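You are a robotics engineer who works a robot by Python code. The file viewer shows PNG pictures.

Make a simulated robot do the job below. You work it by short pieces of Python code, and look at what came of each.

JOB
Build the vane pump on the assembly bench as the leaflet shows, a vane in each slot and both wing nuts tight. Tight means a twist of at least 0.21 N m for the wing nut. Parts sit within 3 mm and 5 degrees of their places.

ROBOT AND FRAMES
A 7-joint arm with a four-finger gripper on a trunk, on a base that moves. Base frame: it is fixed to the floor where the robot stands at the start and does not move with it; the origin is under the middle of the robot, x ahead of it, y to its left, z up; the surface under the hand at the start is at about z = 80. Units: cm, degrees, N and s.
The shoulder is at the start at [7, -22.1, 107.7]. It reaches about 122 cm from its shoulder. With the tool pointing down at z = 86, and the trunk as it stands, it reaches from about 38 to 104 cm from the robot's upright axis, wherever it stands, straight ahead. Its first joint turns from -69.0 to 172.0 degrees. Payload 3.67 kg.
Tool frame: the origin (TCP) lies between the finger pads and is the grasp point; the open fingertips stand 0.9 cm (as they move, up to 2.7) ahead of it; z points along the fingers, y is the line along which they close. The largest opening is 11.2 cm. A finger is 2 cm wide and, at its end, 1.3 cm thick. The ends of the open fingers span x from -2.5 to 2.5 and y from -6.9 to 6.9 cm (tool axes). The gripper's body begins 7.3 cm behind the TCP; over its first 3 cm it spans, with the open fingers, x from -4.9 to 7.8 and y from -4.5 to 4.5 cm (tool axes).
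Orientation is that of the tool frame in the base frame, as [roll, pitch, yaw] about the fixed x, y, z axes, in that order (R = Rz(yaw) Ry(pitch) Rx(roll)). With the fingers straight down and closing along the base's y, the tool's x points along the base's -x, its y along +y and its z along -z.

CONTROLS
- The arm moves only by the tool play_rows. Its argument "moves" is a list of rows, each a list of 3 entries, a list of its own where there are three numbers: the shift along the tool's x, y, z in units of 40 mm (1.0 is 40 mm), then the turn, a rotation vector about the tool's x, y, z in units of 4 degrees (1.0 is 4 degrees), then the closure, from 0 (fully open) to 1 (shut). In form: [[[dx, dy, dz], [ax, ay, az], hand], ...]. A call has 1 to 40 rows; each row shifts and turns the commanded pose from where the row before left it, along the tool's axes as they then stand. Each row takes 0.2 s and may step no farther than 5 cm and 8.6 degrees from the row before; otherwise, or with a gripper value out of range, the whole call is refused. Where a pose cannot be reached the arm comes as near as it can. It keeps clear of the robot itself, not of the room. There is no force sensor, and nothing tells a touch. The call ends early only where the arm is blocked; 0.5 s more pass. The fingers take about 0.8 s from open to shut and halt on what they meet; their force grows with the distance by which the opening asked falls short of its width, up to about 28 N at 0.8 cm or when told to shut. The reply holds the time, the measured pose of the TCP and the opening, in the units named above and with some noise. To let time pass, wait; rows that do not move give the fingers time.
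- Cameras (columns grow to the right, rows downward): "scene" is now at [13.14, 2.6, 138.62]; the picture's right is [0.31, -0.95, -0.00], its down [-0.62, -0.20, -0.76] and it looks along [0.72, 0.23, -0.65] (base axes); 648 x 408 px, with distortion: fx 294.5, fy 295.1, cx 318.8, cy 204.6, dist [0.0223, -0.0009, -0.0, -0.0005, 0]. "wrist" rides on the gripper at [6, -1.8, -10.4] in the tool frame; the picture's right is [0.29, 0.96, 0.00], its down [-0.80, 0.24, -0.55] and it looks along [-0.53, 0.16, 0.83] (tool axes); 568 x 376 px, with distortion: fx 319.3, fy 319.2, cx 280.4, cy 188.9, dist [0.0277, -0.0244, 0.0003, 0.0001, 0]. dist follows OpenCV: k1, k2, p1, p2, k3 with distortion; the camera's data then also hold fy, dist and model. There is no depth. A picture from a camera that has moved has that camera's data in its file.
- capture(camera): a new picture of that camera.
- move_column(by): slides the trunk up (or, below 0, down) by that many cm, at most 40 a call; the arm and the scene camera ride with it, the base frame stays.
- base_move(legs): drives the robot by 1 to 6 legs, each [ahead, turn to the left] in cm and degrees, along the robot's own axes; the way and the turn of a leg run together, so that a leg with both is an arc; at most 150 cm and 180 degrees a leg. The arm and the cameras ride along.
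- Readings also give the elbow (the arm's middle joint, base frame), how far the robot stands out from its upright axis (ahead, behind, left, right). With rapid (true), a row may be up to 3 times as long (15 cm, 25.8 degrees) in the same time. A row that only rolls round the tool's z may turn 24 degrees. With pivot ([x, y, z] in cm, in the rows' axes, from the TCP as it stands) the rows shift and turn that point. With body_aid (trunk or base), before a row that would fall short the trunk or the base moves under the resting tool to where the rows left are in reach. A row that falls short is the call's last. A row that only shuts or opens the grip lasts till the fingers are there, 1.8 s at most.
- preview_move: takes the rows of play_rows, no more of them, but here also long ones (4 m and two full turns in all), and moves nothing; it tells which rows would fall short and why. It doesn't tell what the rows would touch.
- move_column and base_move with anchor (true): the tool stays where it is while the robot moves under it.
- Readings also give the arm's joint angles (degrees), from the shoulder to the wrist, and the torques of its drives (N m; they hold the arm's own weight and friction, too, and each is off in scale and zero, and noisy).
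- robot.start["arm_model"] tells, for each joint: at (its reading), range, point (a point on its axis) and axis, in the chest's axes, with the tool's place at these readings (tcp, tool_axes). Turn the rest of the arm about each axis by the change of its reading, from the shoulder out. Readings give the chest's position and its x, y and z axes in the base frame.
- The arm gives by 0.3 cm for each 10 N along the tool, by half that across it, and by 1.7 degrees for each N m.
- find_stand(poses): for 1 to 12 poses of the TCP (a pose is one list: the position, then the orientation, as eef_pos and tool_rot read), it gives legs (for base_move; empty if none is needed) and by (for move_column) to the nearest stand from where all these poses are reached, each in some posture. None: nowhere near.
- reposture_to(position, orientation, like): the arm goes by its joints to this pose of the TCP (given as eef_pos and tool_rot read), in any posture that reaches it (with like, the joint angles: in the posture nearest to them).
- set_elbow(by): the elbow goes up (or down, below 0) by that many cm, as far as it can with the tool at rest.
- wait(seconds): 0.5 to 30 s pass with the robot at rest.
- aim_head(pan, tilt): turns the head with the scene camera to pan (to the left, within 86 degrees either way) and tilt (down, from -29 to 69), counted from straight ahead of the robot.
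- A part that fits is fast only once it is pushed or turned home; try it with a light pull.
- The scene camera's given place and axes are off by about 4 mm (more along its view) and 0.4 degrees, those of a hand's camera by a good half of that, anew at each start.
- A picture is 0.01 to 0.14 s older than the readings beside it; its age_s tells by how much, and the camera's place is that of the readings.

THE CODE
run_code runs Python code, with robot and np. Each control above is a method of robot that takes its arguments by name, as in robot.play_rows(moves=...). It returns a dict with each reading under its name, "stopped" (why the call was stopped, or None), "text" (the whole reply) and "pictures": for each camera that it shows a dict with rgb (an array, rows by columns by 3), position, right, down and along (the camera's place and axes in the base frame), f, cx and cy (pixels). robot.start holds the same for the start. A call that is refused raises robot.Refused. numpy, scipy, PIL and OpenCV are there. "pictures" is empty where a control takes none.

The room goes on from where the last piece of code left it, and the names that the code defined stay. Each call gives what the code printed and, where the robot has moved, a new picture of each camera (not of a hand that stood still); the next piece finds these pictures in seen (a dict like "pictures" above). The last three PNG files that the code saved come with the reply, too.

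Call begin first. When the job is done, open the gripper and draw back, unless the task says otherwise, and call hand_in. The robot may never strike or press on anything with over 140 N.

Request:
begin()

```text
The code runs in /workdir/runs/start0.
t: 0.0
eef_pos: [40.85, 33.38, 116.92]
tool_rot: [-180.0, 0.0, 180.0]
width: 11.19
joint angles: [128.7, -4.6, 93.8, 96.3, 128.3, 86.2, -79.1]
joint torques: [37.77, 18.61, 16.38, -11.75, -0.03, 0.42, -0.35]
elbow: [47.25, -14.38, 140.11]
trunk travel left (down, up): [-52.5, 31.5]
robot x, y, heading: [0.05, -0.03, -0.0]
stands out: [56.1, 28.0, 41.2, 30.0]
chest position: [-0.03, -0.05, 107.75]
chest axes: [[1.0, 0.0, -0.0002], [0.0, 1.0, 0.0], [0.0002, 0.0, 1.0]]
head pan, tilt: [17.8, 40.9]
at 0 s; pictures: scene, wrist
```

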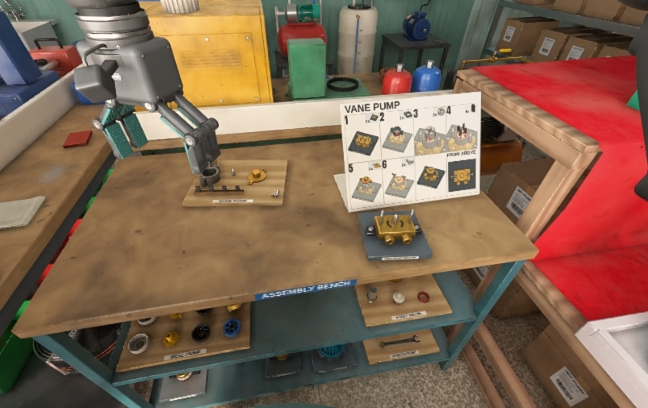

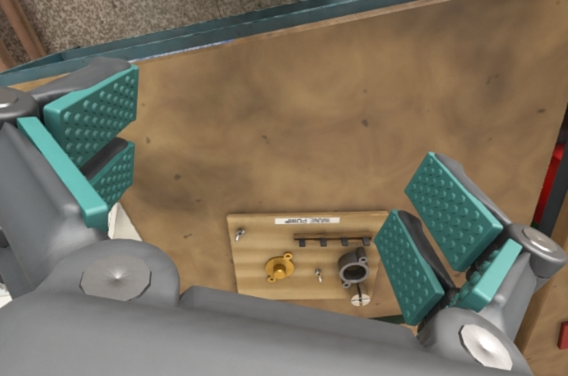

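```python
from PIL import Image
import cv2
print(robot.start.keys())
for k,v in robot.start.items():
    if k!='pictures': print(k, v)
for c,p in robot.start['pictures'].items():
    print(c,{k:v for k,v in p.items() if k!='rgb'})
def crop(p,box,name,s=4):
    im=Image.fromarray(p['rgb'] if isinstance(p,dict) else p).crop(box)
    im=im.resize((int(im.width*s),int(im.height*s)),Image.LANCZOS); im.save(name)
crop(robot.start['pictures']['scene'],(325,80,495,280),'a.png',6)
crop(robot.start['pictures']['wrist'],(215,195,400,320),'b.png',6)
```

```text
dict_keys(['stopped', 'text', 't', 'eef_pos', 'tool_rot', 'width', 'joint angles', 'joint torques', 'elbow', 'trunk travel left (down, up)', 'robot x, y, heading', 'stands out', 'chest position', 'chest axes', 'head pan, tilt', 'pictures', 'arm_model'])
stopped None
text t: 0.0
eef_pos: [40.85, 33.38, 116.92]
tool_rot: [-180.0, 0.0, 180.0]
width: 11.19
joint angles: [128.7, -4.6, 93.8, 96.3, 128.3, 86.2, -79.1]
joint torques: [37.77, 18.61, 16.38, -11.75, -0.03, 0.42, -0.35]
elbow: [47.25, -14.38, 140.11]
trunk travel left (down, up): [-52.5, 31.5]
robot x, y, heading: [0.05, -0.03, -0.0]
stands out: [56.1, 28.0, 41.2, 30.0]
chest position: [-0.03, -0.05, 107.75]
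chest axes: [[1.0, 0.0, -0.0002], [0.0, 1.0, 0.0], [0.0002, 0.0, 1.0]]
head pan, tilt: [17.8, 40.9]
t 0.0
eef_pos [40.85, 33.38, 116.92]
tool_rot [-180.0, 0.0, 180.0]
width 11.19
joint angles [128.7, -4.6, 93.8, 96.3, 128.3, 86.2, -79.1]
joint torques [37.77, 18.61, 16.38, -11.75, -0.03, 0.42, -0.35]
elbow [47.25, -14.38, 140.11]
trunk travel left (down, up) [-52.5, 31.5]
robot x, y, heading [0.05, -0.03, -0.0]
stands out [56.1, 28.0, 41.2, 30.0]
chest position [-0.03, -0.05, 107.75]
chest axes [[1.0, 0.0, -0.0002], [0.0, 1.0, 0.0], [0.0002, 0.0, 1.0]]
head pan, tilt [17.8, 40.9]
arm_model {'at': [128.66, -4.62, 93.79, 96.27, 128.35, 86.18, -79.12], 'range': [[-66.0, 170.0], [-23.0, 147.0], [-147.0, 147.0], [2.0, 144.0], [-164.0, 164.0], [-115.0, 115.0], [-172.0, 172.0]], 'point': [[6.98, -13.61, 0.01], [6.98, -22.14, 0.01], [19.12, -20.89, 9.73], [47.07, -14.32, 32.4], [46.97, 1.42, 33.64], [40.82, 33.4, 31.46], [40.82, 33.4, 25.96]], 'axis': [[0.0, -1.0, 0.0], [0.6248, 0.0, -0.7808], [0.7783, 0.0805, 0.6228], [-0.6193, -0.0658, 0.7824], [-0.1884, 0.9798, -0.0667], [-0.982, -0.1888, -0.0002], [0.0002, 0.0, -1.0]], 'slides': [False, False, False, False, False, False, False], 'tcp': [40.82, 33.4, 9.31], 'tool_axes': [[-1.0, 0.0, -0.0002], [0.0, 1.0, 0.0], [0.0002, 0.0, -1.0]]}
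scene {'position': array([ 13.14,   2.6 , 138.62]), 'right': array([ 3.057e-01, -9.521e-01, -1.000e-04]), 'down': array([-0.6231, -0.2   , -0.7562]), 'along': array([ 0.72  ,  0.2312, -0.6544]), 'f': 294.5, 'cx': 318.8, 'cy': 204.6, 'fy': 295.1, 'dist': array([ 0.0223, -0.0009, -0.    , -0.0005,  0.    ]), 'model': 'radial', 'age_s': 0.041}
wrist {'position': array([ 34.76,  31.43, 127.4 ]), 'right': array([-2.885e-01,  9.575e-01,  7.000e-04]), 'down': array([0.7977, 0.2399, 0.5533]), 'along': array([ 0.5296,  0.1603, -0.833 ]), 'f': 319.3, 'cx': 280.4, 'cy': 188.9, 'fy': 319.2, 'dist': array([ 0.0277, -0.0244,  0.0003,  0.0001,  0.    ]), 'model': 'radial', 'age_s': 0.042}
at 0 s; pictures: a.png, b.png
```

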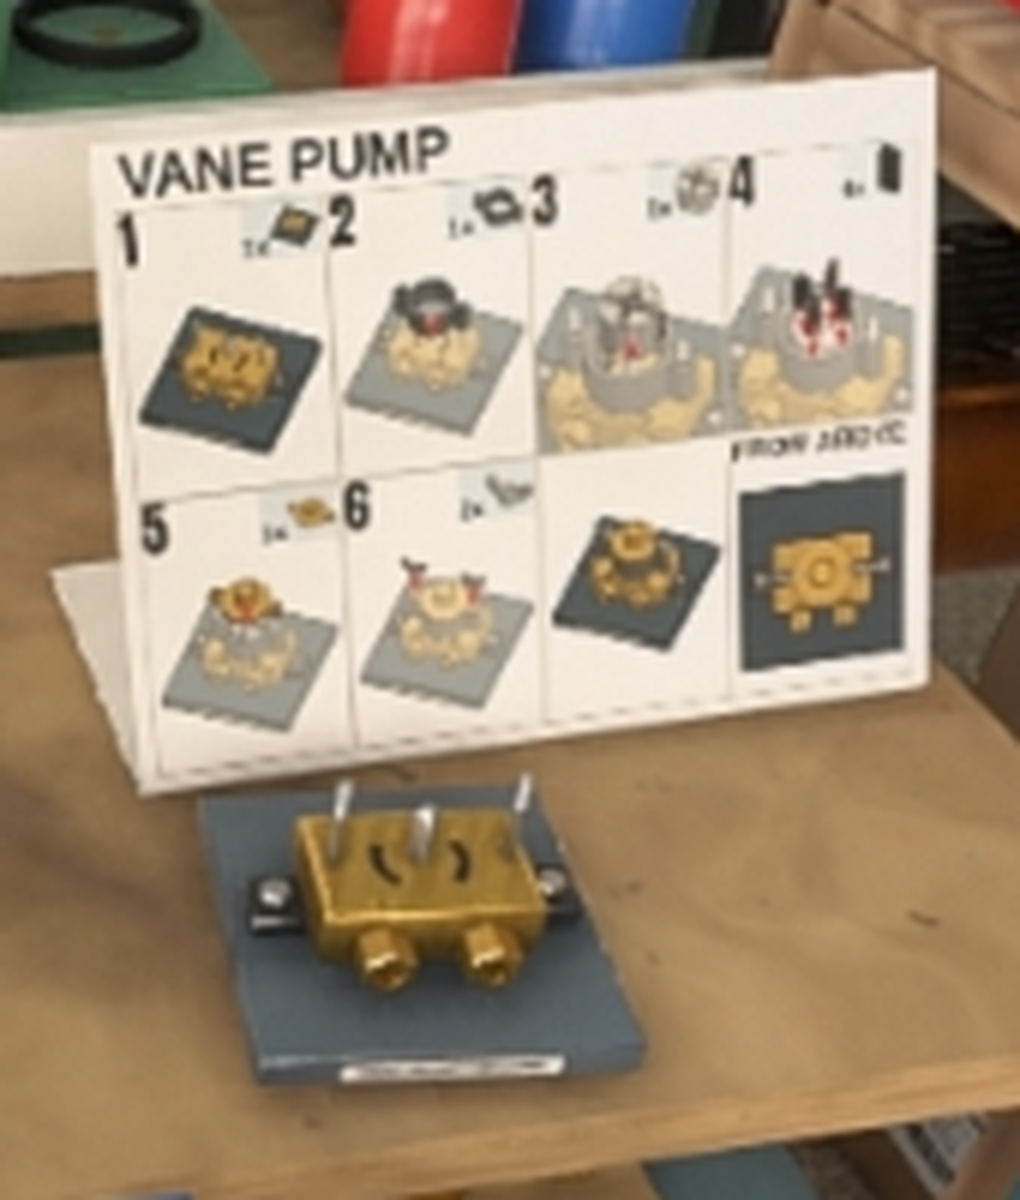

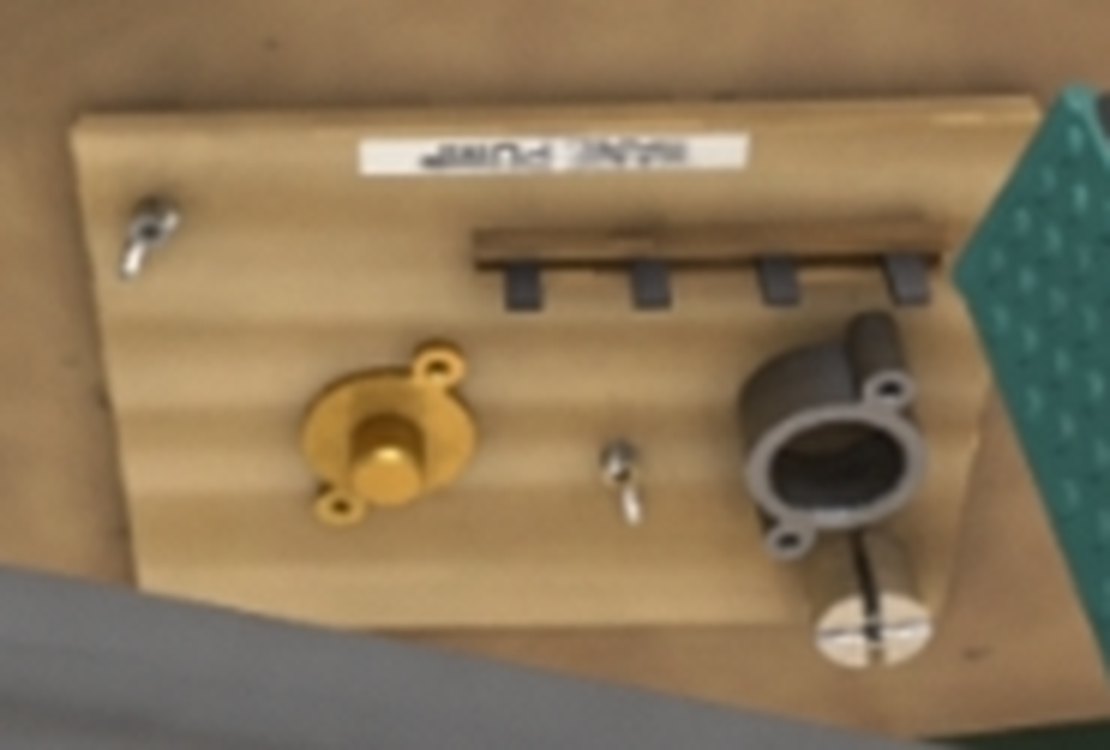

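```python
from scipy.spatial.transform import Rotation as Rot
import time
np.set_printoptions(precision=3,suppress=True,linewidth=150)
def K(p): return np.array([[p['f'],0,p['cx']],[0,p['fy'],p['cy']],[0,0,1.]])
def CR(p): return np.array([p['right'],p['down'],p['along']]).T
def ray(p,uv):
    n=cv2.undistortPoints(np.array([[uv]],float),K(p),np.array(p['dist'],float))[0,0]
    d=CR(p)@np.array([n[0],n[1],1.]); return np.array(p['position'],float),d/np.linalg.norm(d)
def onz(p,uv,z):
    o,d=ray(p,uv); return o+d*(z-o[2])/d[2]
def proj(p,X):
    X=np.atleast_2d(X).astype(float); c=(X-p['position'])@CR(p)
    uv,_=cv2.projectPoints(c,np.zeros(3),np.zeros(3),K(p),np.array(p['dist'],float)); return uv[:,0]
def tri(obs):
    A=np.zeros((3,3));b=np.zeros(3)
    for p,uv in obs:
        o,d=ray(p,uv); M=np.eye(3)-np.outer(d,d); A+=M;b+=M@o
    X=np.linalg.solve(A,b)
    return X,[np.round(proj(p,X)[0]-uv,1) for p,uv in obs]
S0=robot.start['pictures']['scene'];W0=robot.start['pictures']['wrist']
print('cover',tri([(S0,(256,173)),(W0,(279.5,273))]))
print('nut',tri([(S0,(276,194)),(W0,(240,233))]))
for n,uv in dict(tray1=(182,206),tray2=(283,205),tray3=(287,160),base1=(368,261),base2=(432,258),base3=(358,213),base4=(414,211),lf1=(348,212),lf2=(479,195),lf3=(334,175),t1=(13,333),t2=(538,253),t3=(90,160)).items():
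    print(n,onz(S0,uv,80),onz(S0,uv,81.5))
print(onz(S0,(395,223),85))
```

```text
cover (array([80.213, 44.958, 85.246]), [array([-0.1,  0.1]), array([-0.1,  0.2])])
nut (array([74.015, 35.567, 83.704]), [array([-0.3,  0.5]), array([-0.5,  0.8])])
tray1 [64.445 62.309 80.   ] [63.132 60.781 81.5  ]
tray2 [74.139 33.601 80.   ] [72.578 32.807 81.5  ]
tray3 [97.903 42.111 80.   ] [95.734 41.1   81.5  ]
base1 [60.995  5.105 80.   ] [59.771  5.041 81.5  ]
base2 [66.866 -9.973 80.   ] [65.491 -9.651 81.5  ]
base3 [77.572 11.169 80.   ] [75.923 10.949 81.5  ]
base4 [83.501 -4.421 80.   ] [81.7   -4.241 81.5  ]
lf1 [77.098 14.073 80.   ] [75.461 13.779 81.5  ]
lf2 [ 97.395 -23.205  80.   ] [ 95.24  -22.545  81.5  ]
lf3 [94.019 23.079 80.   ] [91.949 22.555 81.5  ]
t1 [21.97  69.286 80.   ] [21.744 67.58  81.5  ]
t2 [ 76.808 -35.269  80.   ] [ 75.178 -34.3    81.5  ]
t3 [ 75.779 109.772  80.   ] [ 74.176 107.029  81.5  ]
[71.246  0.512 85.   ]
at 0 s; pictures: none, as the robot has not moved
```

```python
def save(p,name,s=1.5):
    im=Image.fromarray(p['rgb']); im.resize((int(im.width*s),int(im.height*s)),Image.LANCZOS).save(name)
ims=[]
for i,(pa,ti) in enumerate([(10,69),(70,60),(-50,60)]):
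    r=robot.aim_head(pan=pa,tilt=ti)
    p=robot.capture(camera='scene')['pictures']['scene']; ims.append(p); save(p,f'h{i}.png')
r=robot.aim_head(pan=18,tilt=41)
print(r['text'])
```

```text
t: 7.2
eef_pos: [40.85, 33.38, 116.91]
tool_rot: [-180.0, 0.0, 180.0]
width: 11.19
joint angles: [128.7, -4.6, 93.8, 96.3, 128.3, 86.2, -79.1]
joint torques: [38.77, 18.98, 17.14, -10.65, -0.14, 0.37, -0.18]
elbow: [47.25, -14.38, 140.11]
trunk travel left (down, up): [-52.5, 31.5]
robot x, y, heading: [0.05, -0.03, -0.0]
stands out: [56.1, 28.0, 41.2, 30.0]
chest position: [-0.03, -0.05, 107.75]
chest axes: [[1.0, 0.0, -0.0002], [0.0, 1.0, 0.0], [0.0002, 0.0, 1.0]]
head pan, tilt: [18.0, 41.0]
at 7 s; pictures: scene, wrist, h0.png, h1.png, h2.png
```

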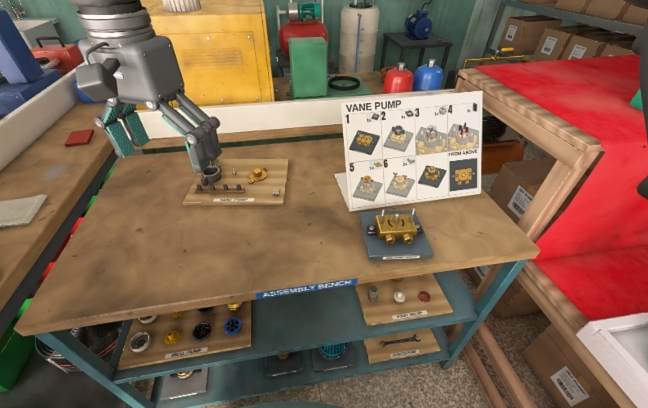

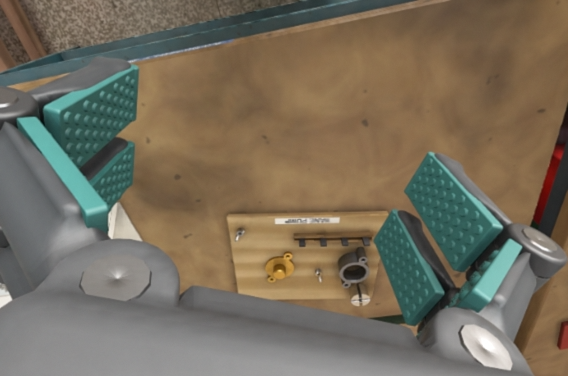

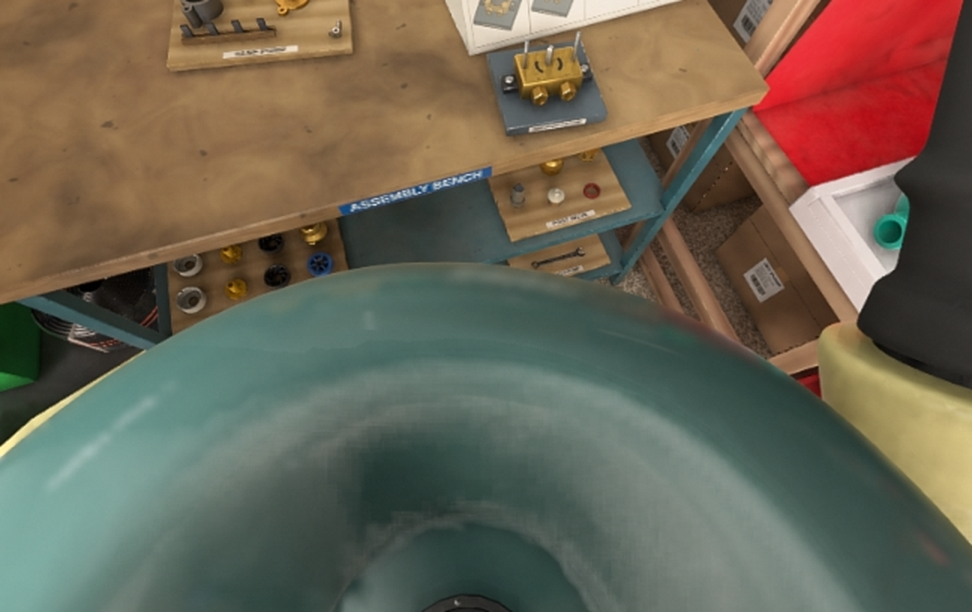

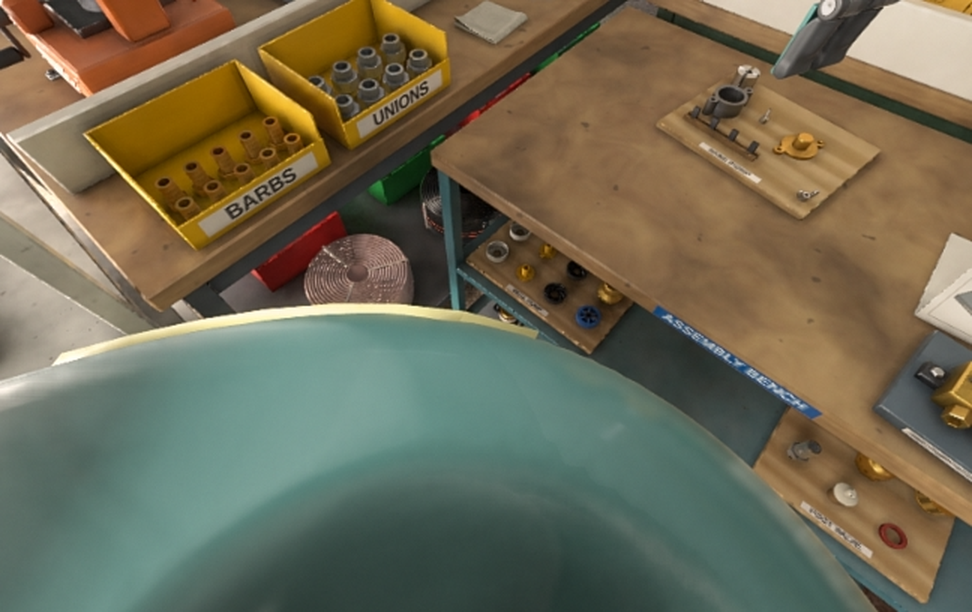

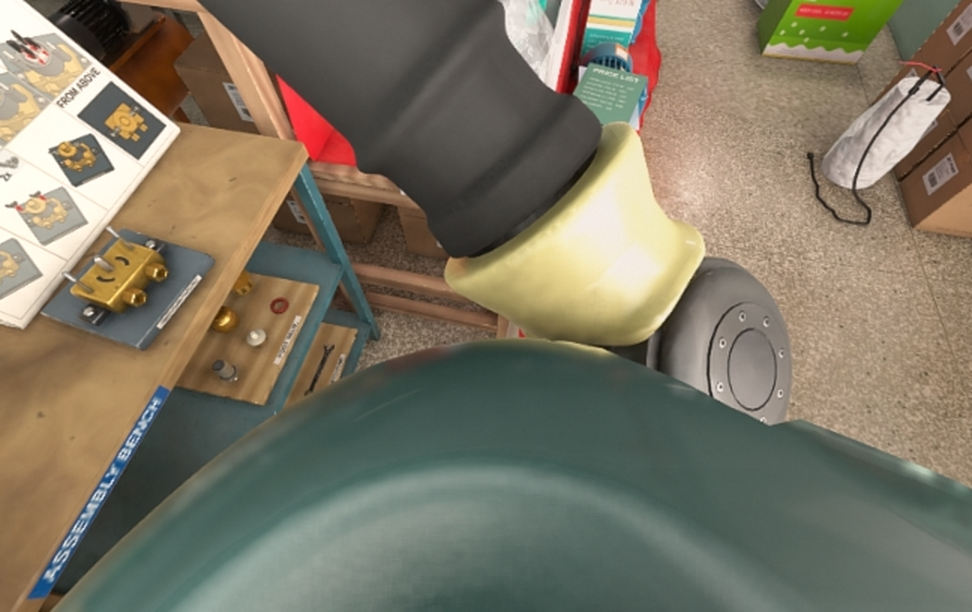

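```python
for uv in [(155,305),(400,160),(620,0),(435,160),(820,420)]:
    print(uv,onz(ims[1],np.array(uv)/1.5,80),onz(ims[1],np.array(uv)/1.5,70))
for uv in [(305,150),(170,385),(30,600)]:
    print(uv,onz(ims[2],np.array(uv)/1.5,80))
print(robot.find_stand(poses=[[71,0,90,180,0,180],[82,62,85,180,0,180],[74,35,85,180,0,180],[82,62,100,180,0,180]]))
```

```text
(155, 305) [-25.48   53.143  80.   ] [-31.334  61.498  70.   ]
(400, 160) [15.704 70.279 80.   ] [17.198 81.692 70.   ]
(620, 0) [ 79.503 104.602  80.   ] [ 92.38  122.138  70.   ]
(435, 160) [21.64  68.128 80.   ] [24.193 79.157 70.   ]
(820, 420) [53.321  6.435 80.   ] [61.527  6.458 70.   ]
(305, 150) [ 75.612 -35.004  80.   ]
(170, 385) [53.593  5.117 80.   ]
(30, 600) [43.235 26.701 80.   ]
{'stopped': None, 'text': 'legs: [[0.0, 45.0], [21.21, 0.0], [0.0, -15.0]]\nby: 0.0', 'legs': [[0.0, 45.0], [21.21, 0.0], [0.0, -15.0]], 'by': 0.0, 'pictures': {}}
at 7 s; pictures: scene, wrist
```

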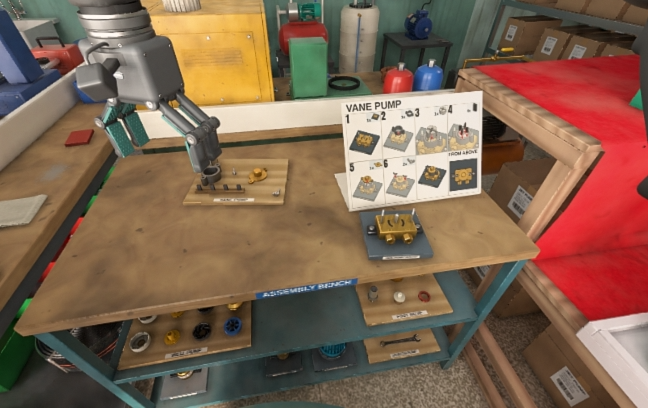

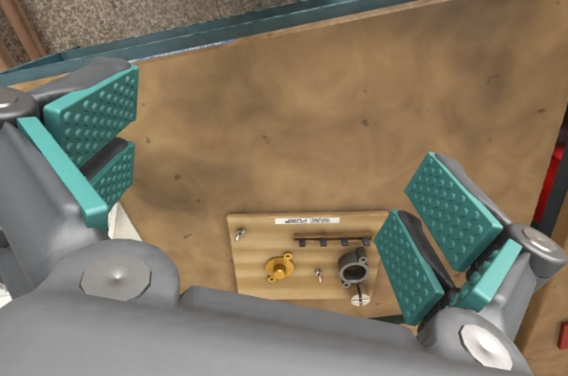

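```python
r=robot.base_move(legs=[[0,65],[17.5,0],[0,-39]])
print(r['text'])
r=robot.aim_head(pan=-5,tilt=42)
```

```text
t: 13.5
eef_pos: [29.92, 63.22, 116.99]
tool_rot: [180.0, -0.1, -154.5]
width: 11.19
joint angles: [128.6, -4.6, 93.8, 96.3, 128.3, 86.2, -79.1]
joint torques: [39.02, 18.59, 15.97, -9.64, 0.0, 0.37, -0.15]
elbow: [56.09, 22.72, 139.95]
trunk travel left (down, up): [-52.5, 31.5]
robot x, y, heading: [7.38, 15.41, 25.6]
stands out: [56.1, 28.0, 41.2, 30.0]
chest position: [7.31, 15.36, 107.69]
chest axes: [[0.9027, 0.4303, -0.0001], [-0.4303, 0.9027, 0.0003], [0.0002, -0.0002, 1.0]]
head pan, tilt: [18.0, 41.0]
at 15 s; pictures: scene, wrist
```

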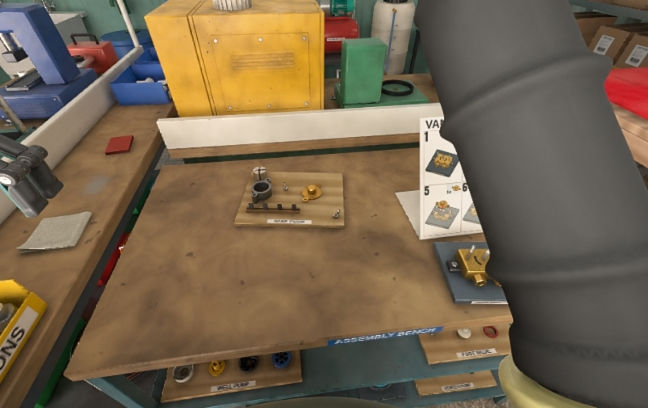

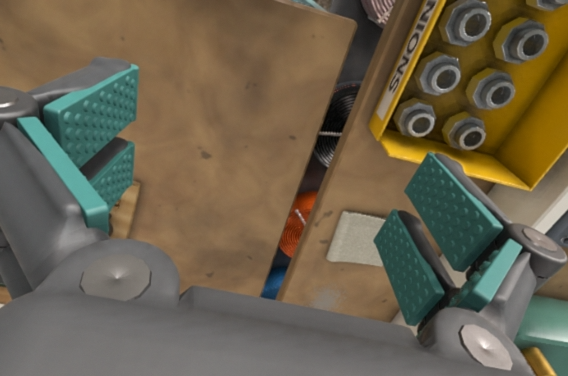

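```python
def Rd(psi,tilt=0):
    # tool down, camera on the near side looking along psi; tilt>0 swings fingers forward
    R0=np.array([[-1,0,0],[0,1,0],[0,0,-1.]])
    return Rot.from_euler('z',psi,degrees=True).as_matrix()@Rot.from_euler('y',-tilt,degrees=True).as_matrix()@R0
def pose(r): return np.array(r['eef_pos'],float),Rot.from_euler('xyz',r['tool_rot'],degrees=True).as_matrix()
class St: pass
st=St(); st.r=r; st.p,st.R=pose(r); st.h=0.
def mkrows(p0,R0,p1,R1,h,step=4.0,astep=7.5,n=None):
    rv=Rot.from_matrix(R0.T@R1).as_rotvec(); ang=np.degrees(np.linalg.norm(rv))
    if n is None: n=int(max(1,np.ceil(np.linalg.norm(p1-p0)/step),np.ceil(ang/astep)))
    rows=[];R=R0.copy();dR=Rot.from_rotvec(rv/n).as_matrix()
    for i in range(n):
        d=R.T@((p1-p0)/n)
        rows.append([[float(x) for x in d/4],[float(x) for x in np.degrees(rv/n)/4],float(h)]); R=R@dR
    return rows
def psi_of(R): return np.degrees(np.arctan2(-R[1,0],-R[0,0]))
def show(r,tag=''):
    p,R=pose(r)
    print(tag,'t',r['t'],'pos',p,'psi %.1f'%psi_of(R),'z',R[:,2],'w',r['width'],'err',p-st.p,'aerr',np.degrees(Rot.from_matrix(R@st.R.T).as_rotvec()).round(1),'stop',r['stopped'])
def play(rows):
    for i in range(0,len(rows),40):
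        r=robot.play_rows(moves=rows[i:i+40]); st.r=r
        if r['stopped']: print('STOPPED',r['text']); break
    return r
def go(p=None,R=None,h=None,step=4.0,astep=7.5,n=None,q=False):
    p=st.p.copy() if p is None else np.array(p,float); R=st.R.copy() if R is None else R; h=st.h if h is None else h
    r=play(mkrows(st.p,st.R,p,R,h,step,astep,n)); st.p,st.R,st.h=p,R,h
    if not q: show(r)
    if r['stopped']: st.p,st.R=pose(r)
    return r
def pv(p,R):
    r=robot.preview_move(moves=mkrows(st.p,st.R,np.array(p,float),R,st.h)[:40]); print(r['text'])
def cap(c='wrist'): return robot.capture(camera=c)['pictures'][c]
pv([62,20,112],Rd(10,20))
r=go([62,20,112],Rd(10,20)); print(r['text'])
```

```text
every row is in reach
 t 18.2 pos [ 61.63  19.89 112.15] psi 9.9 z [ 0.334  0.058 -0.941] w 11.19 err [-0.37 -0.11  0.15] aerr [-0.   0.2 -0.1] stop None
t: 18.2
eef_pos: [61.63, 19.89, 112.15]
tool_rot: [180.0, 19.8, -170.1]
width: 11.19
joint angles: [132.7, 56.5, 80.8, 135.6, 105.5, 93.3, -87.4]
joint torques: [31.76, -10.94, 14.24, -9.7, -0.63, 0.44, -0.23]
elbow: [62.59, -28.89, 128.72]
joints allow a turn about the tool's z of: [260.0, -80.0]
trunk travel left (down, up): [-52.5, 31.5]
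robot x, y, heading: [7.38, 15.41, 25.6]
stands out: [55.3, 28.0, 30.0, 71.7]
chest position: [7.29, 15.38, 107.69]
chest axes: [[0.9023, 0.4312, 0.0], [-0.4312, 0.9023, 0.0], [0.0, 0.0, 1.0]]
head pan, tilt: [-5.0, 42.0]
at 18 s; pictures: scene, wrist
```

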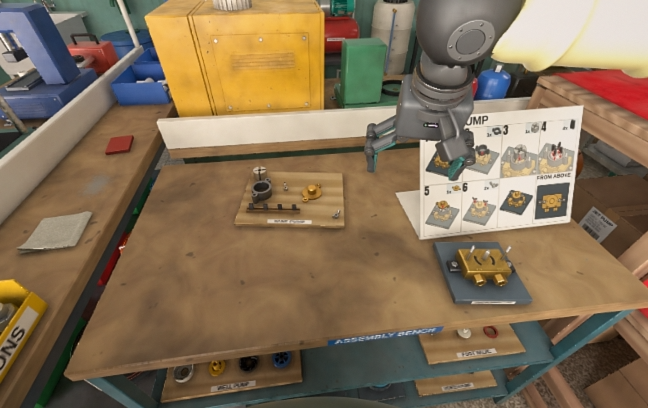

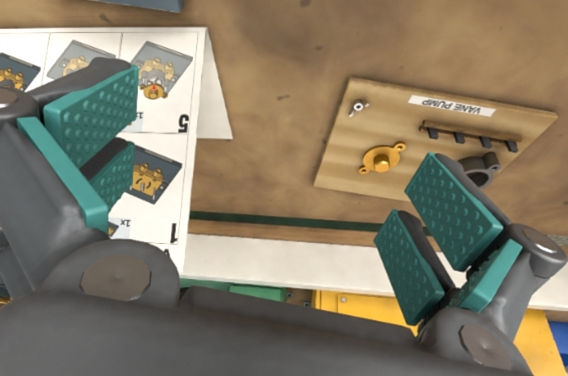

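```python
S1=seen['scene'];W1=seen['wrist']
print(tri([(S0,(348,212)),(S1,(420,239)),(W1,(205,27))]))
print(tri([(S0,(479,195)),(S1,(570,222))]))
print(tri([(S0,(481,92)),(S1,(583,106))]))
print(tri([(S0,(256,173)),(S1,(311,188)),(W1,(381,163))]))
print(tri([(S0,(395,215)),(S1,(487,253))]))
for uv in [(420,239),(570,222),(453,303),(533,303),(434,243),(498,242)]: print(onz(S1,uv,80))
print(onz(W1,(205,27),80))
```

```text
(array([75.582, 13.682, 81.57 ]), [array([ 0.5, -0.4]), array([1.2, 0.6]), array([3.5, 1.3])])
(array([ 96.616, -22.966,  80.814]), [array([ 0.3, -0.7]), array([-0.5,  0.7])])
(array([110.087, -15.797, 106.759]), [array([-0.1,  0.1]), array([ 0.1, -0.1])])
(array([83.853, 46.98 , 82.216]), [array([0.8, 0.6]), array([0.5, 1.4]), array([1.7, 4. ])])
(array([69.952,  1.033, 88.627]), [array([-0.3,  0.6]), array([ 0.4, -0.6])])
[77.244 13.809 80.   ]
[ 98.079 -23.763  80.   ]
[61.069  5.182 80.   ]
[ 67.185 -10.714  80.   ]
[77.117 10.287 80.   ]
[83.285 -5.043 80.   ]
[76.576 13.128 80.   ]
at 18 s; pictures: none, as the robot has not moved
```

```python
CAMP=np.array([6,-1.8,-10.4]); 
p0,R0=pose(robot.start)
CAMP=R0.T@(W0['position']-p0); CAMR=R0.T@CR(W0); print(CAMP,CAMR)
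def lookpose(X,R,d,uv=(275,150)):
    dc=np.array([(uv[0]-280.4)/319.3,(uv[1]-188.9)/319.2,1]);dc/=np.linalg.norm(dc)
    return np.array(X)-R@(CAMR@dc*d+CAMP)
LO=np.array([76.5,13.5,80.5]);LU=np.array([20.5,-36.5,0]);LV=np.array([13,7.2,26.3])
def rot180(p,name,s=2,box=None):
    im=Image.fromarray(p['rgb'])
    if box: im=im.crop(box)
    im=im.rotate(180); im.resize((int(im.width*s),int(im.height*s)),Image.LANCZOS).save(name)
Rl=Rd(16,22); L=[]
for i,(u,v) in enumerate([(.27,.66),(.62,.66),(.85,.66)]):
    P=lookpose(LO+u*LU+v*LV,Rl,22); print(P)
    go(P,Rl); p=cap(); L.append(p); rot180(p,f'l{i}.png',3,(110,0,450,320))
```

```text
[  6.09  -1.95 -10.48] [[ 0.289 -0.798 -0.53 ]
 [ 0.958  0.24   0.16 ]
 [-0.001 -0.553  0.833]]
[ 84.381   6.029 105.076]
 t 20.2 pos [ 84.4    5.85 105.11] psi 15.7 z [ 0.364  0.106 -0.925] w 11.19 err [ 0.019 -0.179  0.034] aerr [ 0.3 -0.2 -0.2] stop None
[ 91.556  -6.746 105.076]
 t 21.6 pos [ 91.48  -7.07 104.89] psi 15.8 z [ 0.364  0.107 -0.925] w 11.19 err [-0.076 -0.324 -0.186] aerr [ 0.3 -0.2 -0.1] stop None
[ 96.271 -15.141 105.076]
 t 22.7 pos [ 96.21 -15.54 104.94] psi 15.9 z [ 0.358  0.109 -0.927] w 11.19 err [-0.061 -0.399 -0.136] aerr [0.4 0.1 0. ] stop None
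at 23 s; pictures: scene, wrist, l0.png, l1.png, l2.png
```

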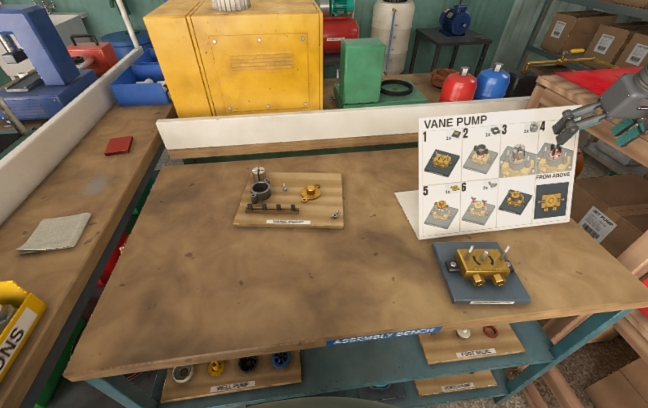

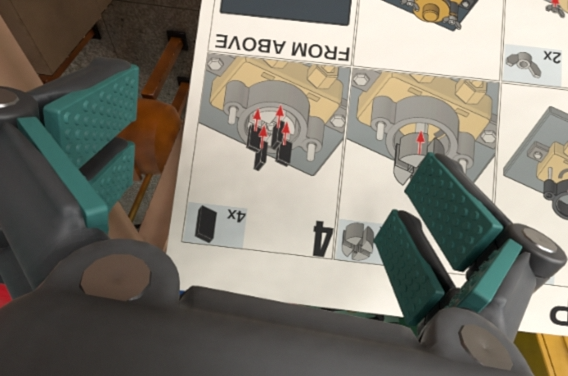

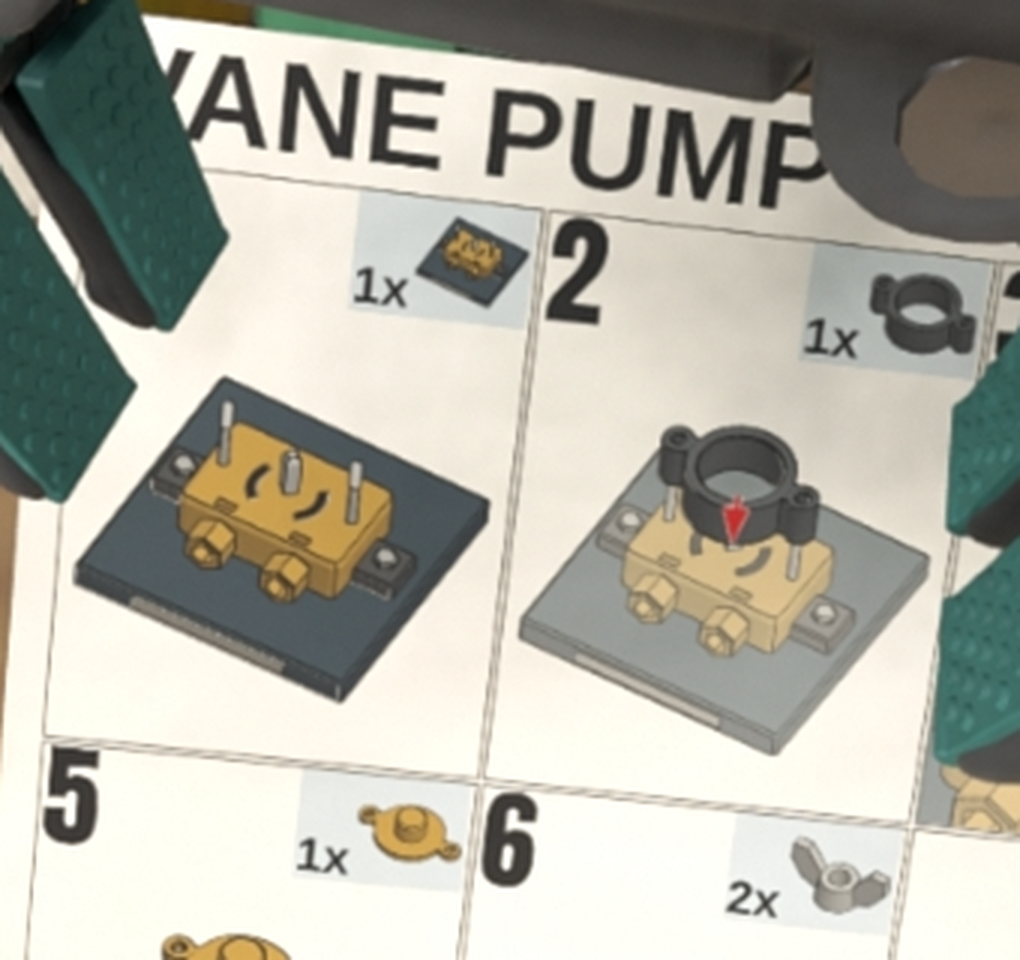

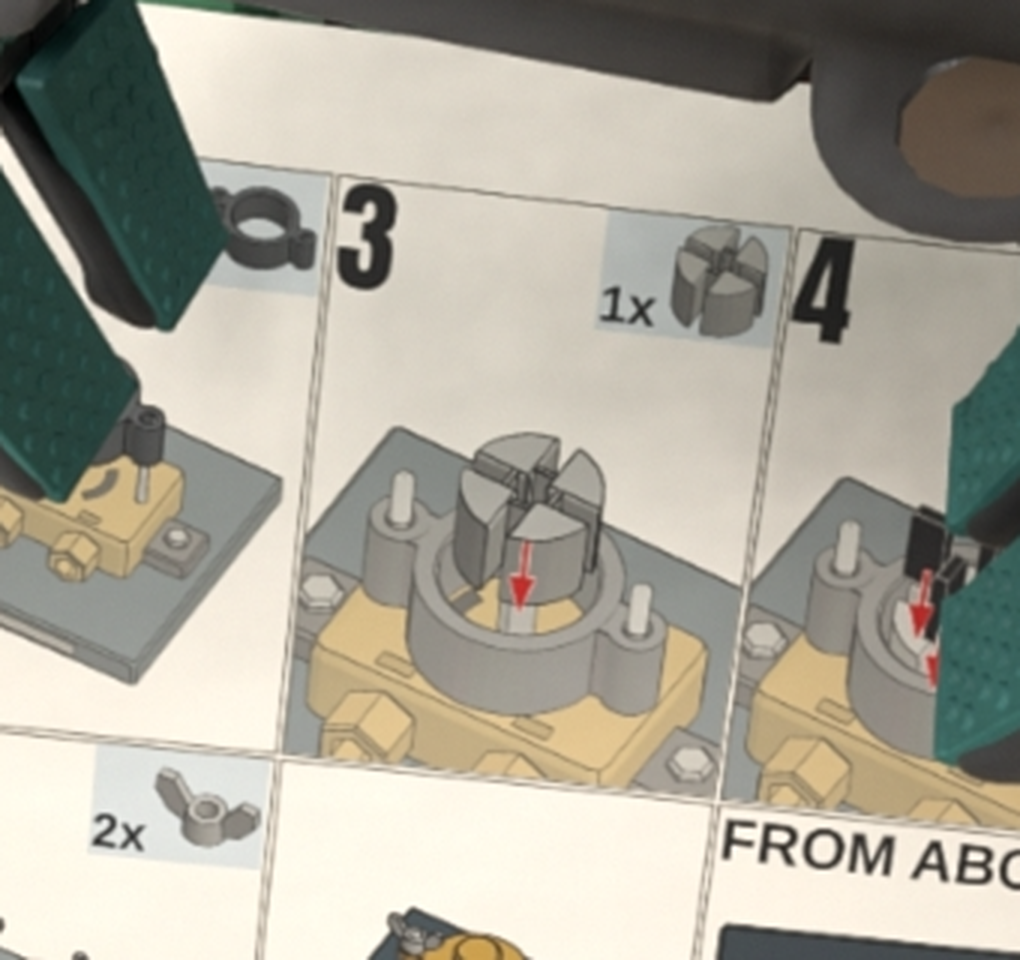

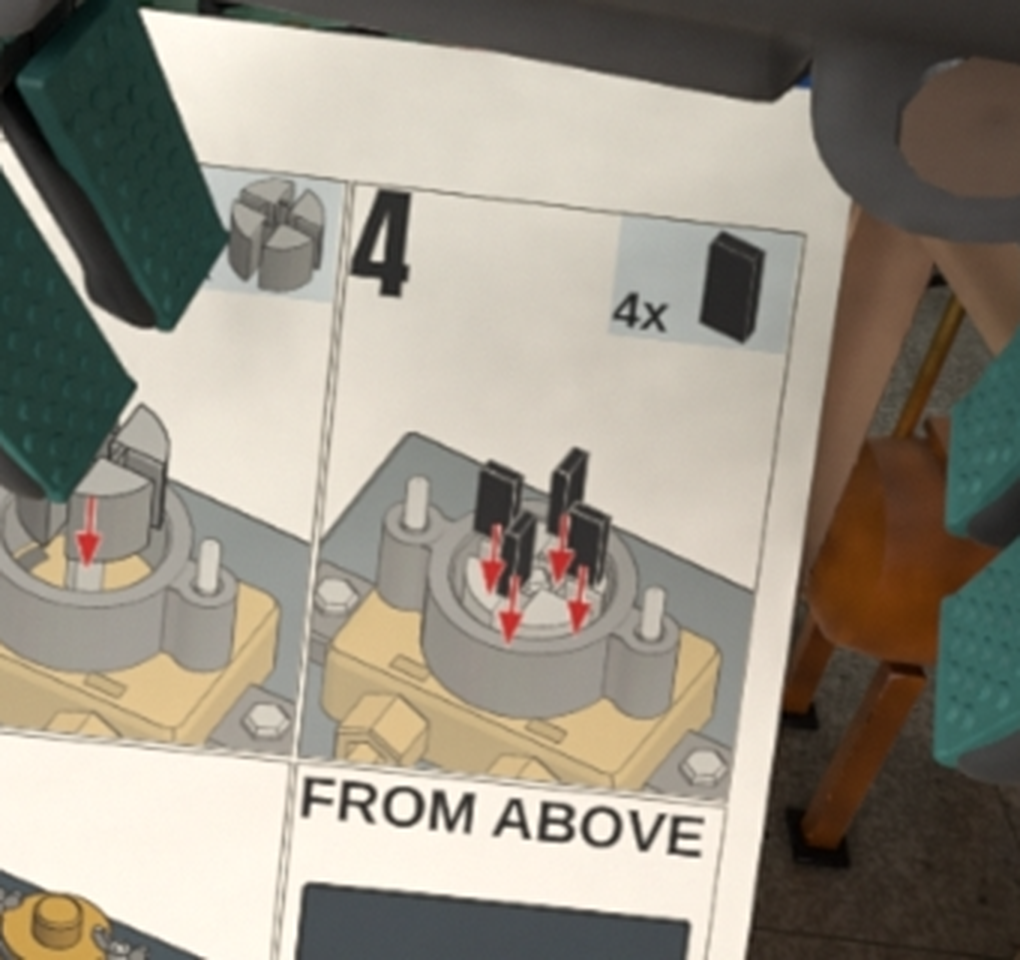

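```python
Rl=Rd(16,15)
for i,(u,v) in enumerate([(.83,.25),(.58,.25),(.25,.25)]):
    P=lookpose(LO+u*LU+v*LV,Rl,24); print(P)
    go(P,Rl); p=cap(); L.append(p); rot180(p,f'l{i}.png',3,(110,0,450,320))
```

```text
[ 90.236 -17.685  96.55 ]
 t 23.8 pos [ 90.07 -17.76  96.48] psi 15.7 z [ 0.254  0.079 -0.964] w 11.19 err [-0.166 -0.075 -0.07 ] aerr [ 0.5 -0.3 -0.2] stop None
[85.111 -8.56  96.55 ]
 t 25.7 pos [84.93 -8.58 96.67] psi 15.9 z [ 0.252  0.077 -0.965] w 11.19 err [-0.181 -0.02   0.12 ] aerr [ 0.4 -0.2 -0. ] stop None
[78.346  3.485 96.55 ]
 t 27.1 pos [78.14  3.58 96.69] psi 15.9 z [ 0.254  0.078 -0.964] w 11.19 err [-0.206  0.095  0.14 ] aerr [ 0.4 -0.3 -0. ] stop None
at 27 s; pictures: scene, wrist, l0.png, l1.png, l2.png
```

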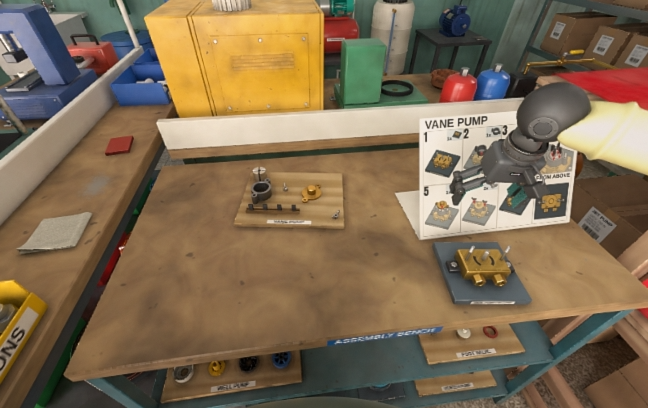

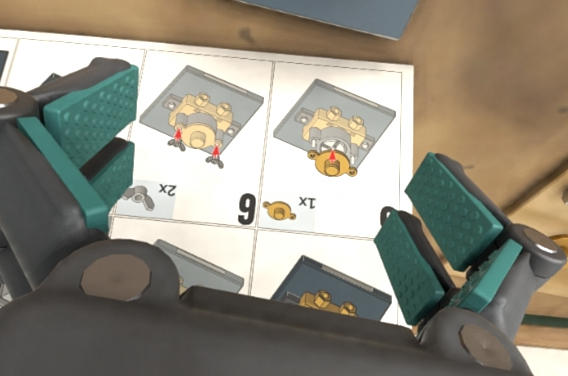

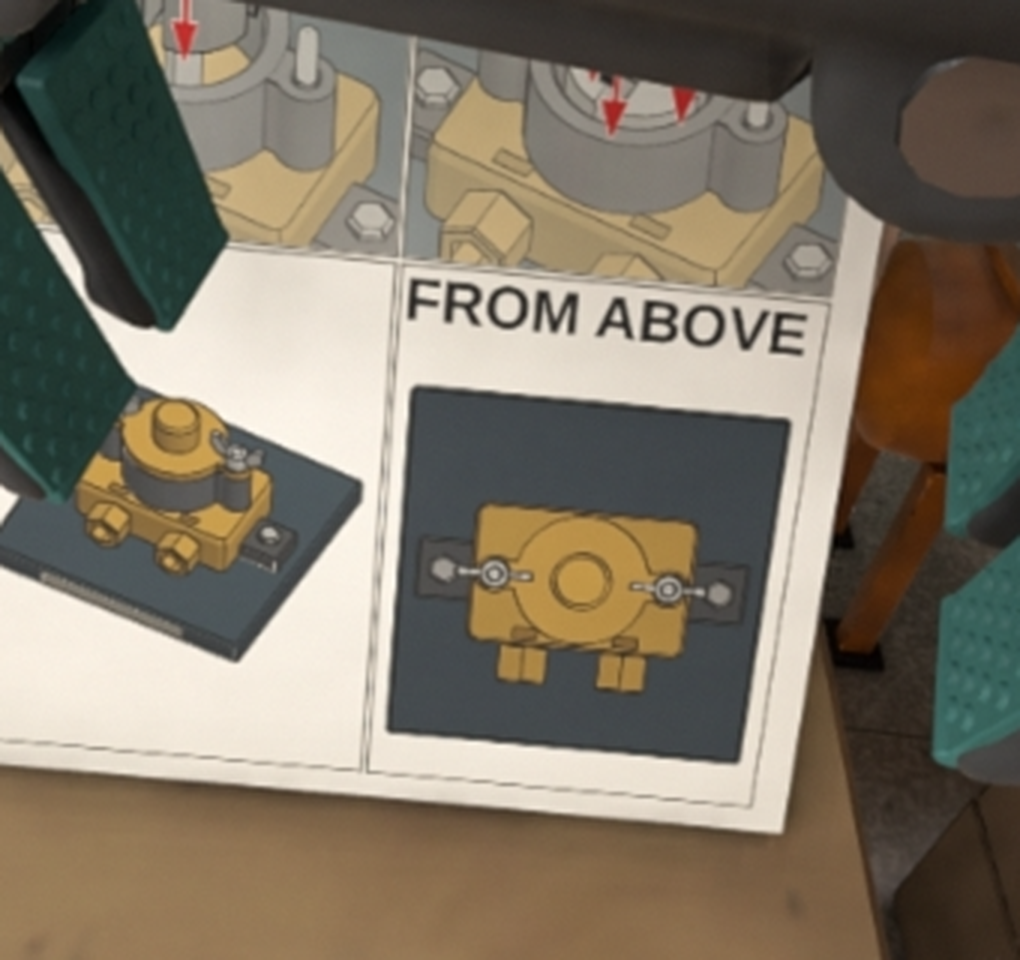

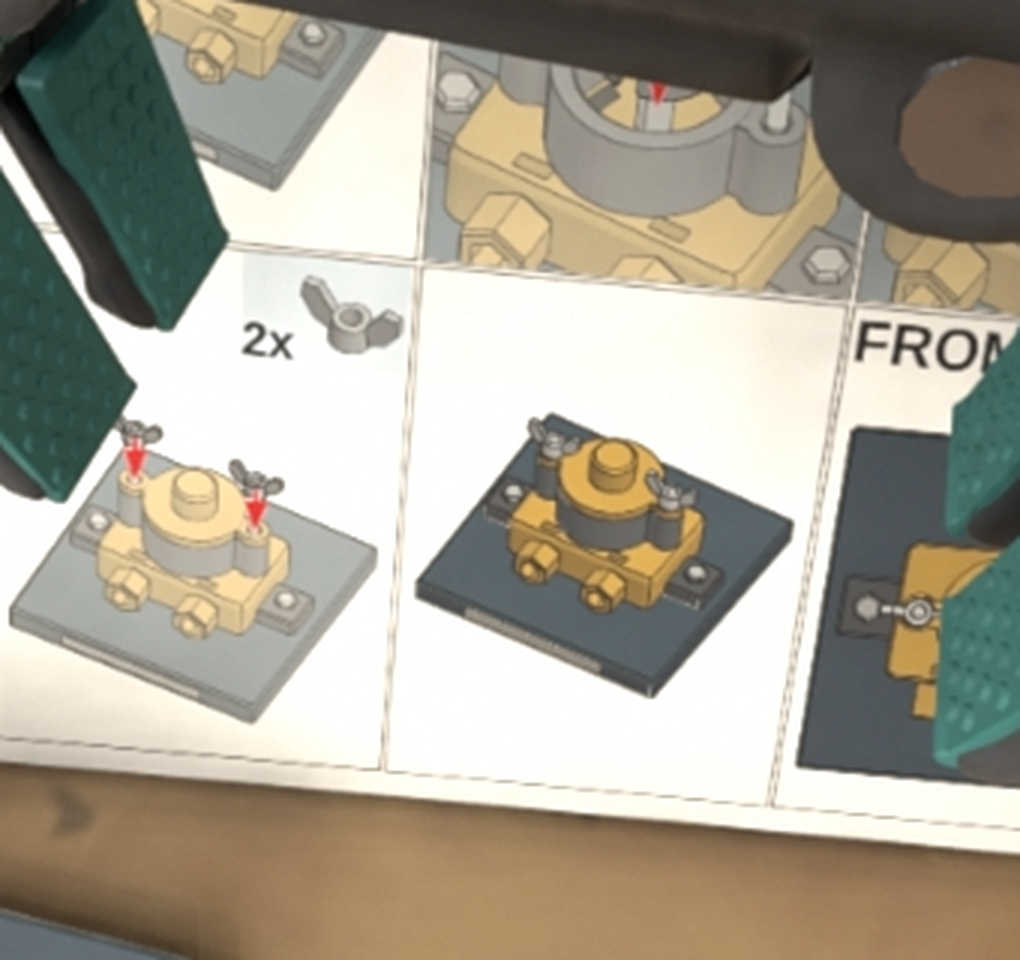

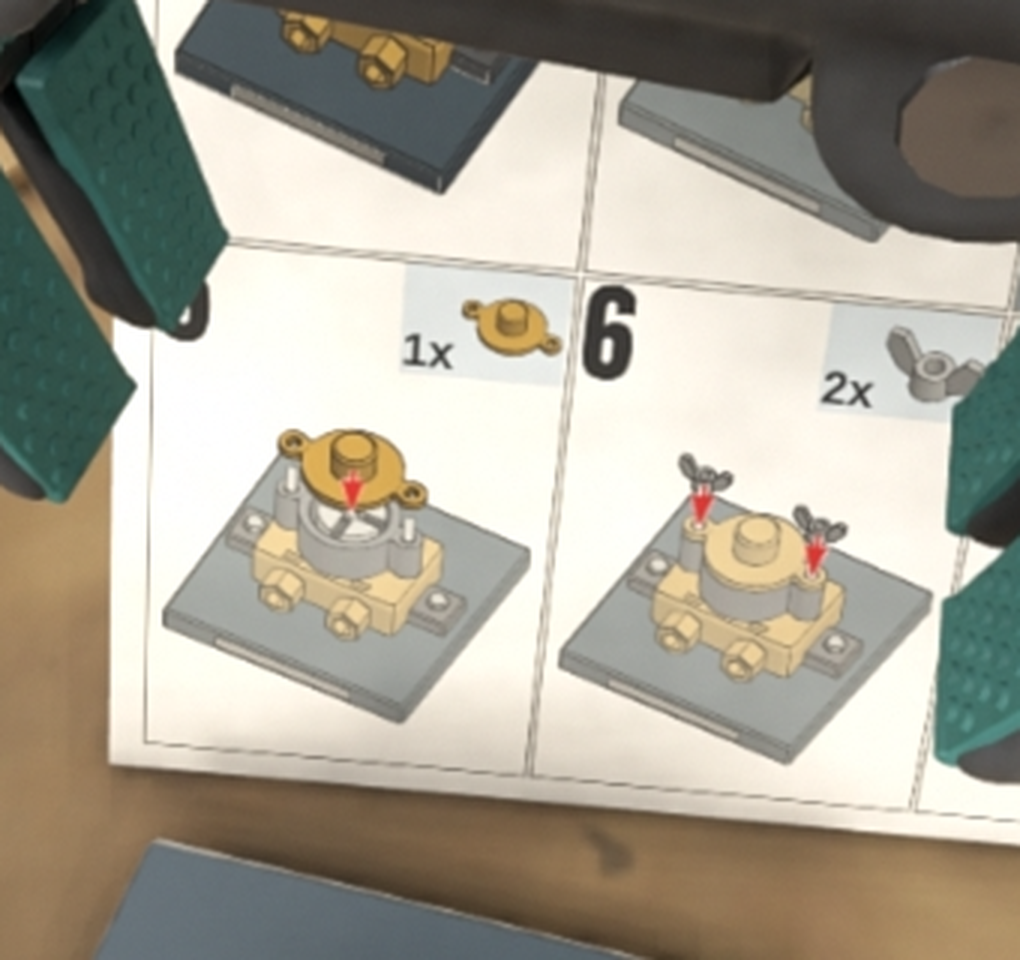

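```python
def capr(c='wrist'):
    r=robot.capture(camera=c); p=r['pictures'][c]
    if 'eef_pos' in r: p['tp'],p['tR']=pose(r); p['w']=r['width']
    p['cmd']=(st.p.copy(),st.R.copy())
    return p
go([72,2,99],Rd(8,0))
PV=[]
for i,(psi,tilt) in enumerate([(8,0),(8,-25),(68,0)]):
    R=Rd(psi,tilt);P=lookpose([70,1,87],R,19.5,(275,170)); print(P)
    go(P,R); r=robot.wait(seconds=0.5); show(r); p=capr(); PV.append(p); rot180(p,f'l{i}.png',3,(110,0,450,320))
print({k:v for k,v in p.items() if k!='rgb'})
```

```text
t 28.9 pos [71.86  2.06 98.84] psi 8.0 z [ 0.003  0.006 -1.   ] w 11.19 err [-0.14  0.06 -0.16] aerr [ 0.3 -0.2  0. ] stop None
[66.72  -0.045 93.371]
 t 29.8 pos [66.6  -0.06 93.41] psi 8.0 z [ 0.004  0.006 -1.   ] w 11.19 err [-0.12  -0.015  0.039] aerr [ 0.3 -0.3  0. ] stop None
 t 30.3 pos [66.57 -0.07 93.41] psi 8.0 z [ 0.003  0.006 -1.   ] w 11.19 err [-0.15  -0.025  0.039] aerr [ 0.3 -0.2  0. ] stop None
[69.701  0.374 94.208]
 t 31.6 pos [69.43  0.34 94.01] psi 8.0 z [-0.418 -0.05  -0.907] w 11.19 err [-0.271 -0.034 -0.198] aerr [ 0.5 -0.  -0.2] stop None
 t 32.1 pos [69.45  0.38 94.01] psi 8.0 z [-0.415 -0.053 -0.908] w 11.19 err [-0.251  0.006 -0.198] aerr [ 0.3 -0.3 -0.1] stop None
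[69.265 -2.363 93.371]
 t 34.3 pos [69.1  -2.1  93.29] psi 64.0 z [-0.022 -0.018 -1.   ] w 11.19 err [-0.165  0.263 -0.081] aerr [-1.1  1.2 -4. ] stop None
 t 34.8 pos [69.12 -2.43 93.44] psi 63.7 z [-0.024 -0.017 -1.   ] w 11.19 err [-0.145 -0.067  0.069] aerr [-1.   1.3 -4.3] stop None
{'position': array([ 68.3 ,  -8.4 , 103.85]), 'right': array([-0.986,  0.165,  0.023]), 'down': array([0.151, 0.832, 0.535]), 'along': array([ 0.069,  0.531, -0.845]), 'f': 319.3, 'cx': 280.4, 'cy': 188.9, 'fy': 319.2, 'dist': array([ 0.028, -0.024,  0.   ,  0.   ,  0.   ]), 'model': 'radial', 'age_s': 0.02, 'cmd': (array([69.265, -2.363, 93.371]), array([[-0.375, -0.927,  0.   ],
       [-0.927,  0.375,  0.   ],
       [ 0.   ,  0.   , -1.   ]]))}
at 35 s; pictures: scene, wrist, l0.png, l1.png, l2.png
```

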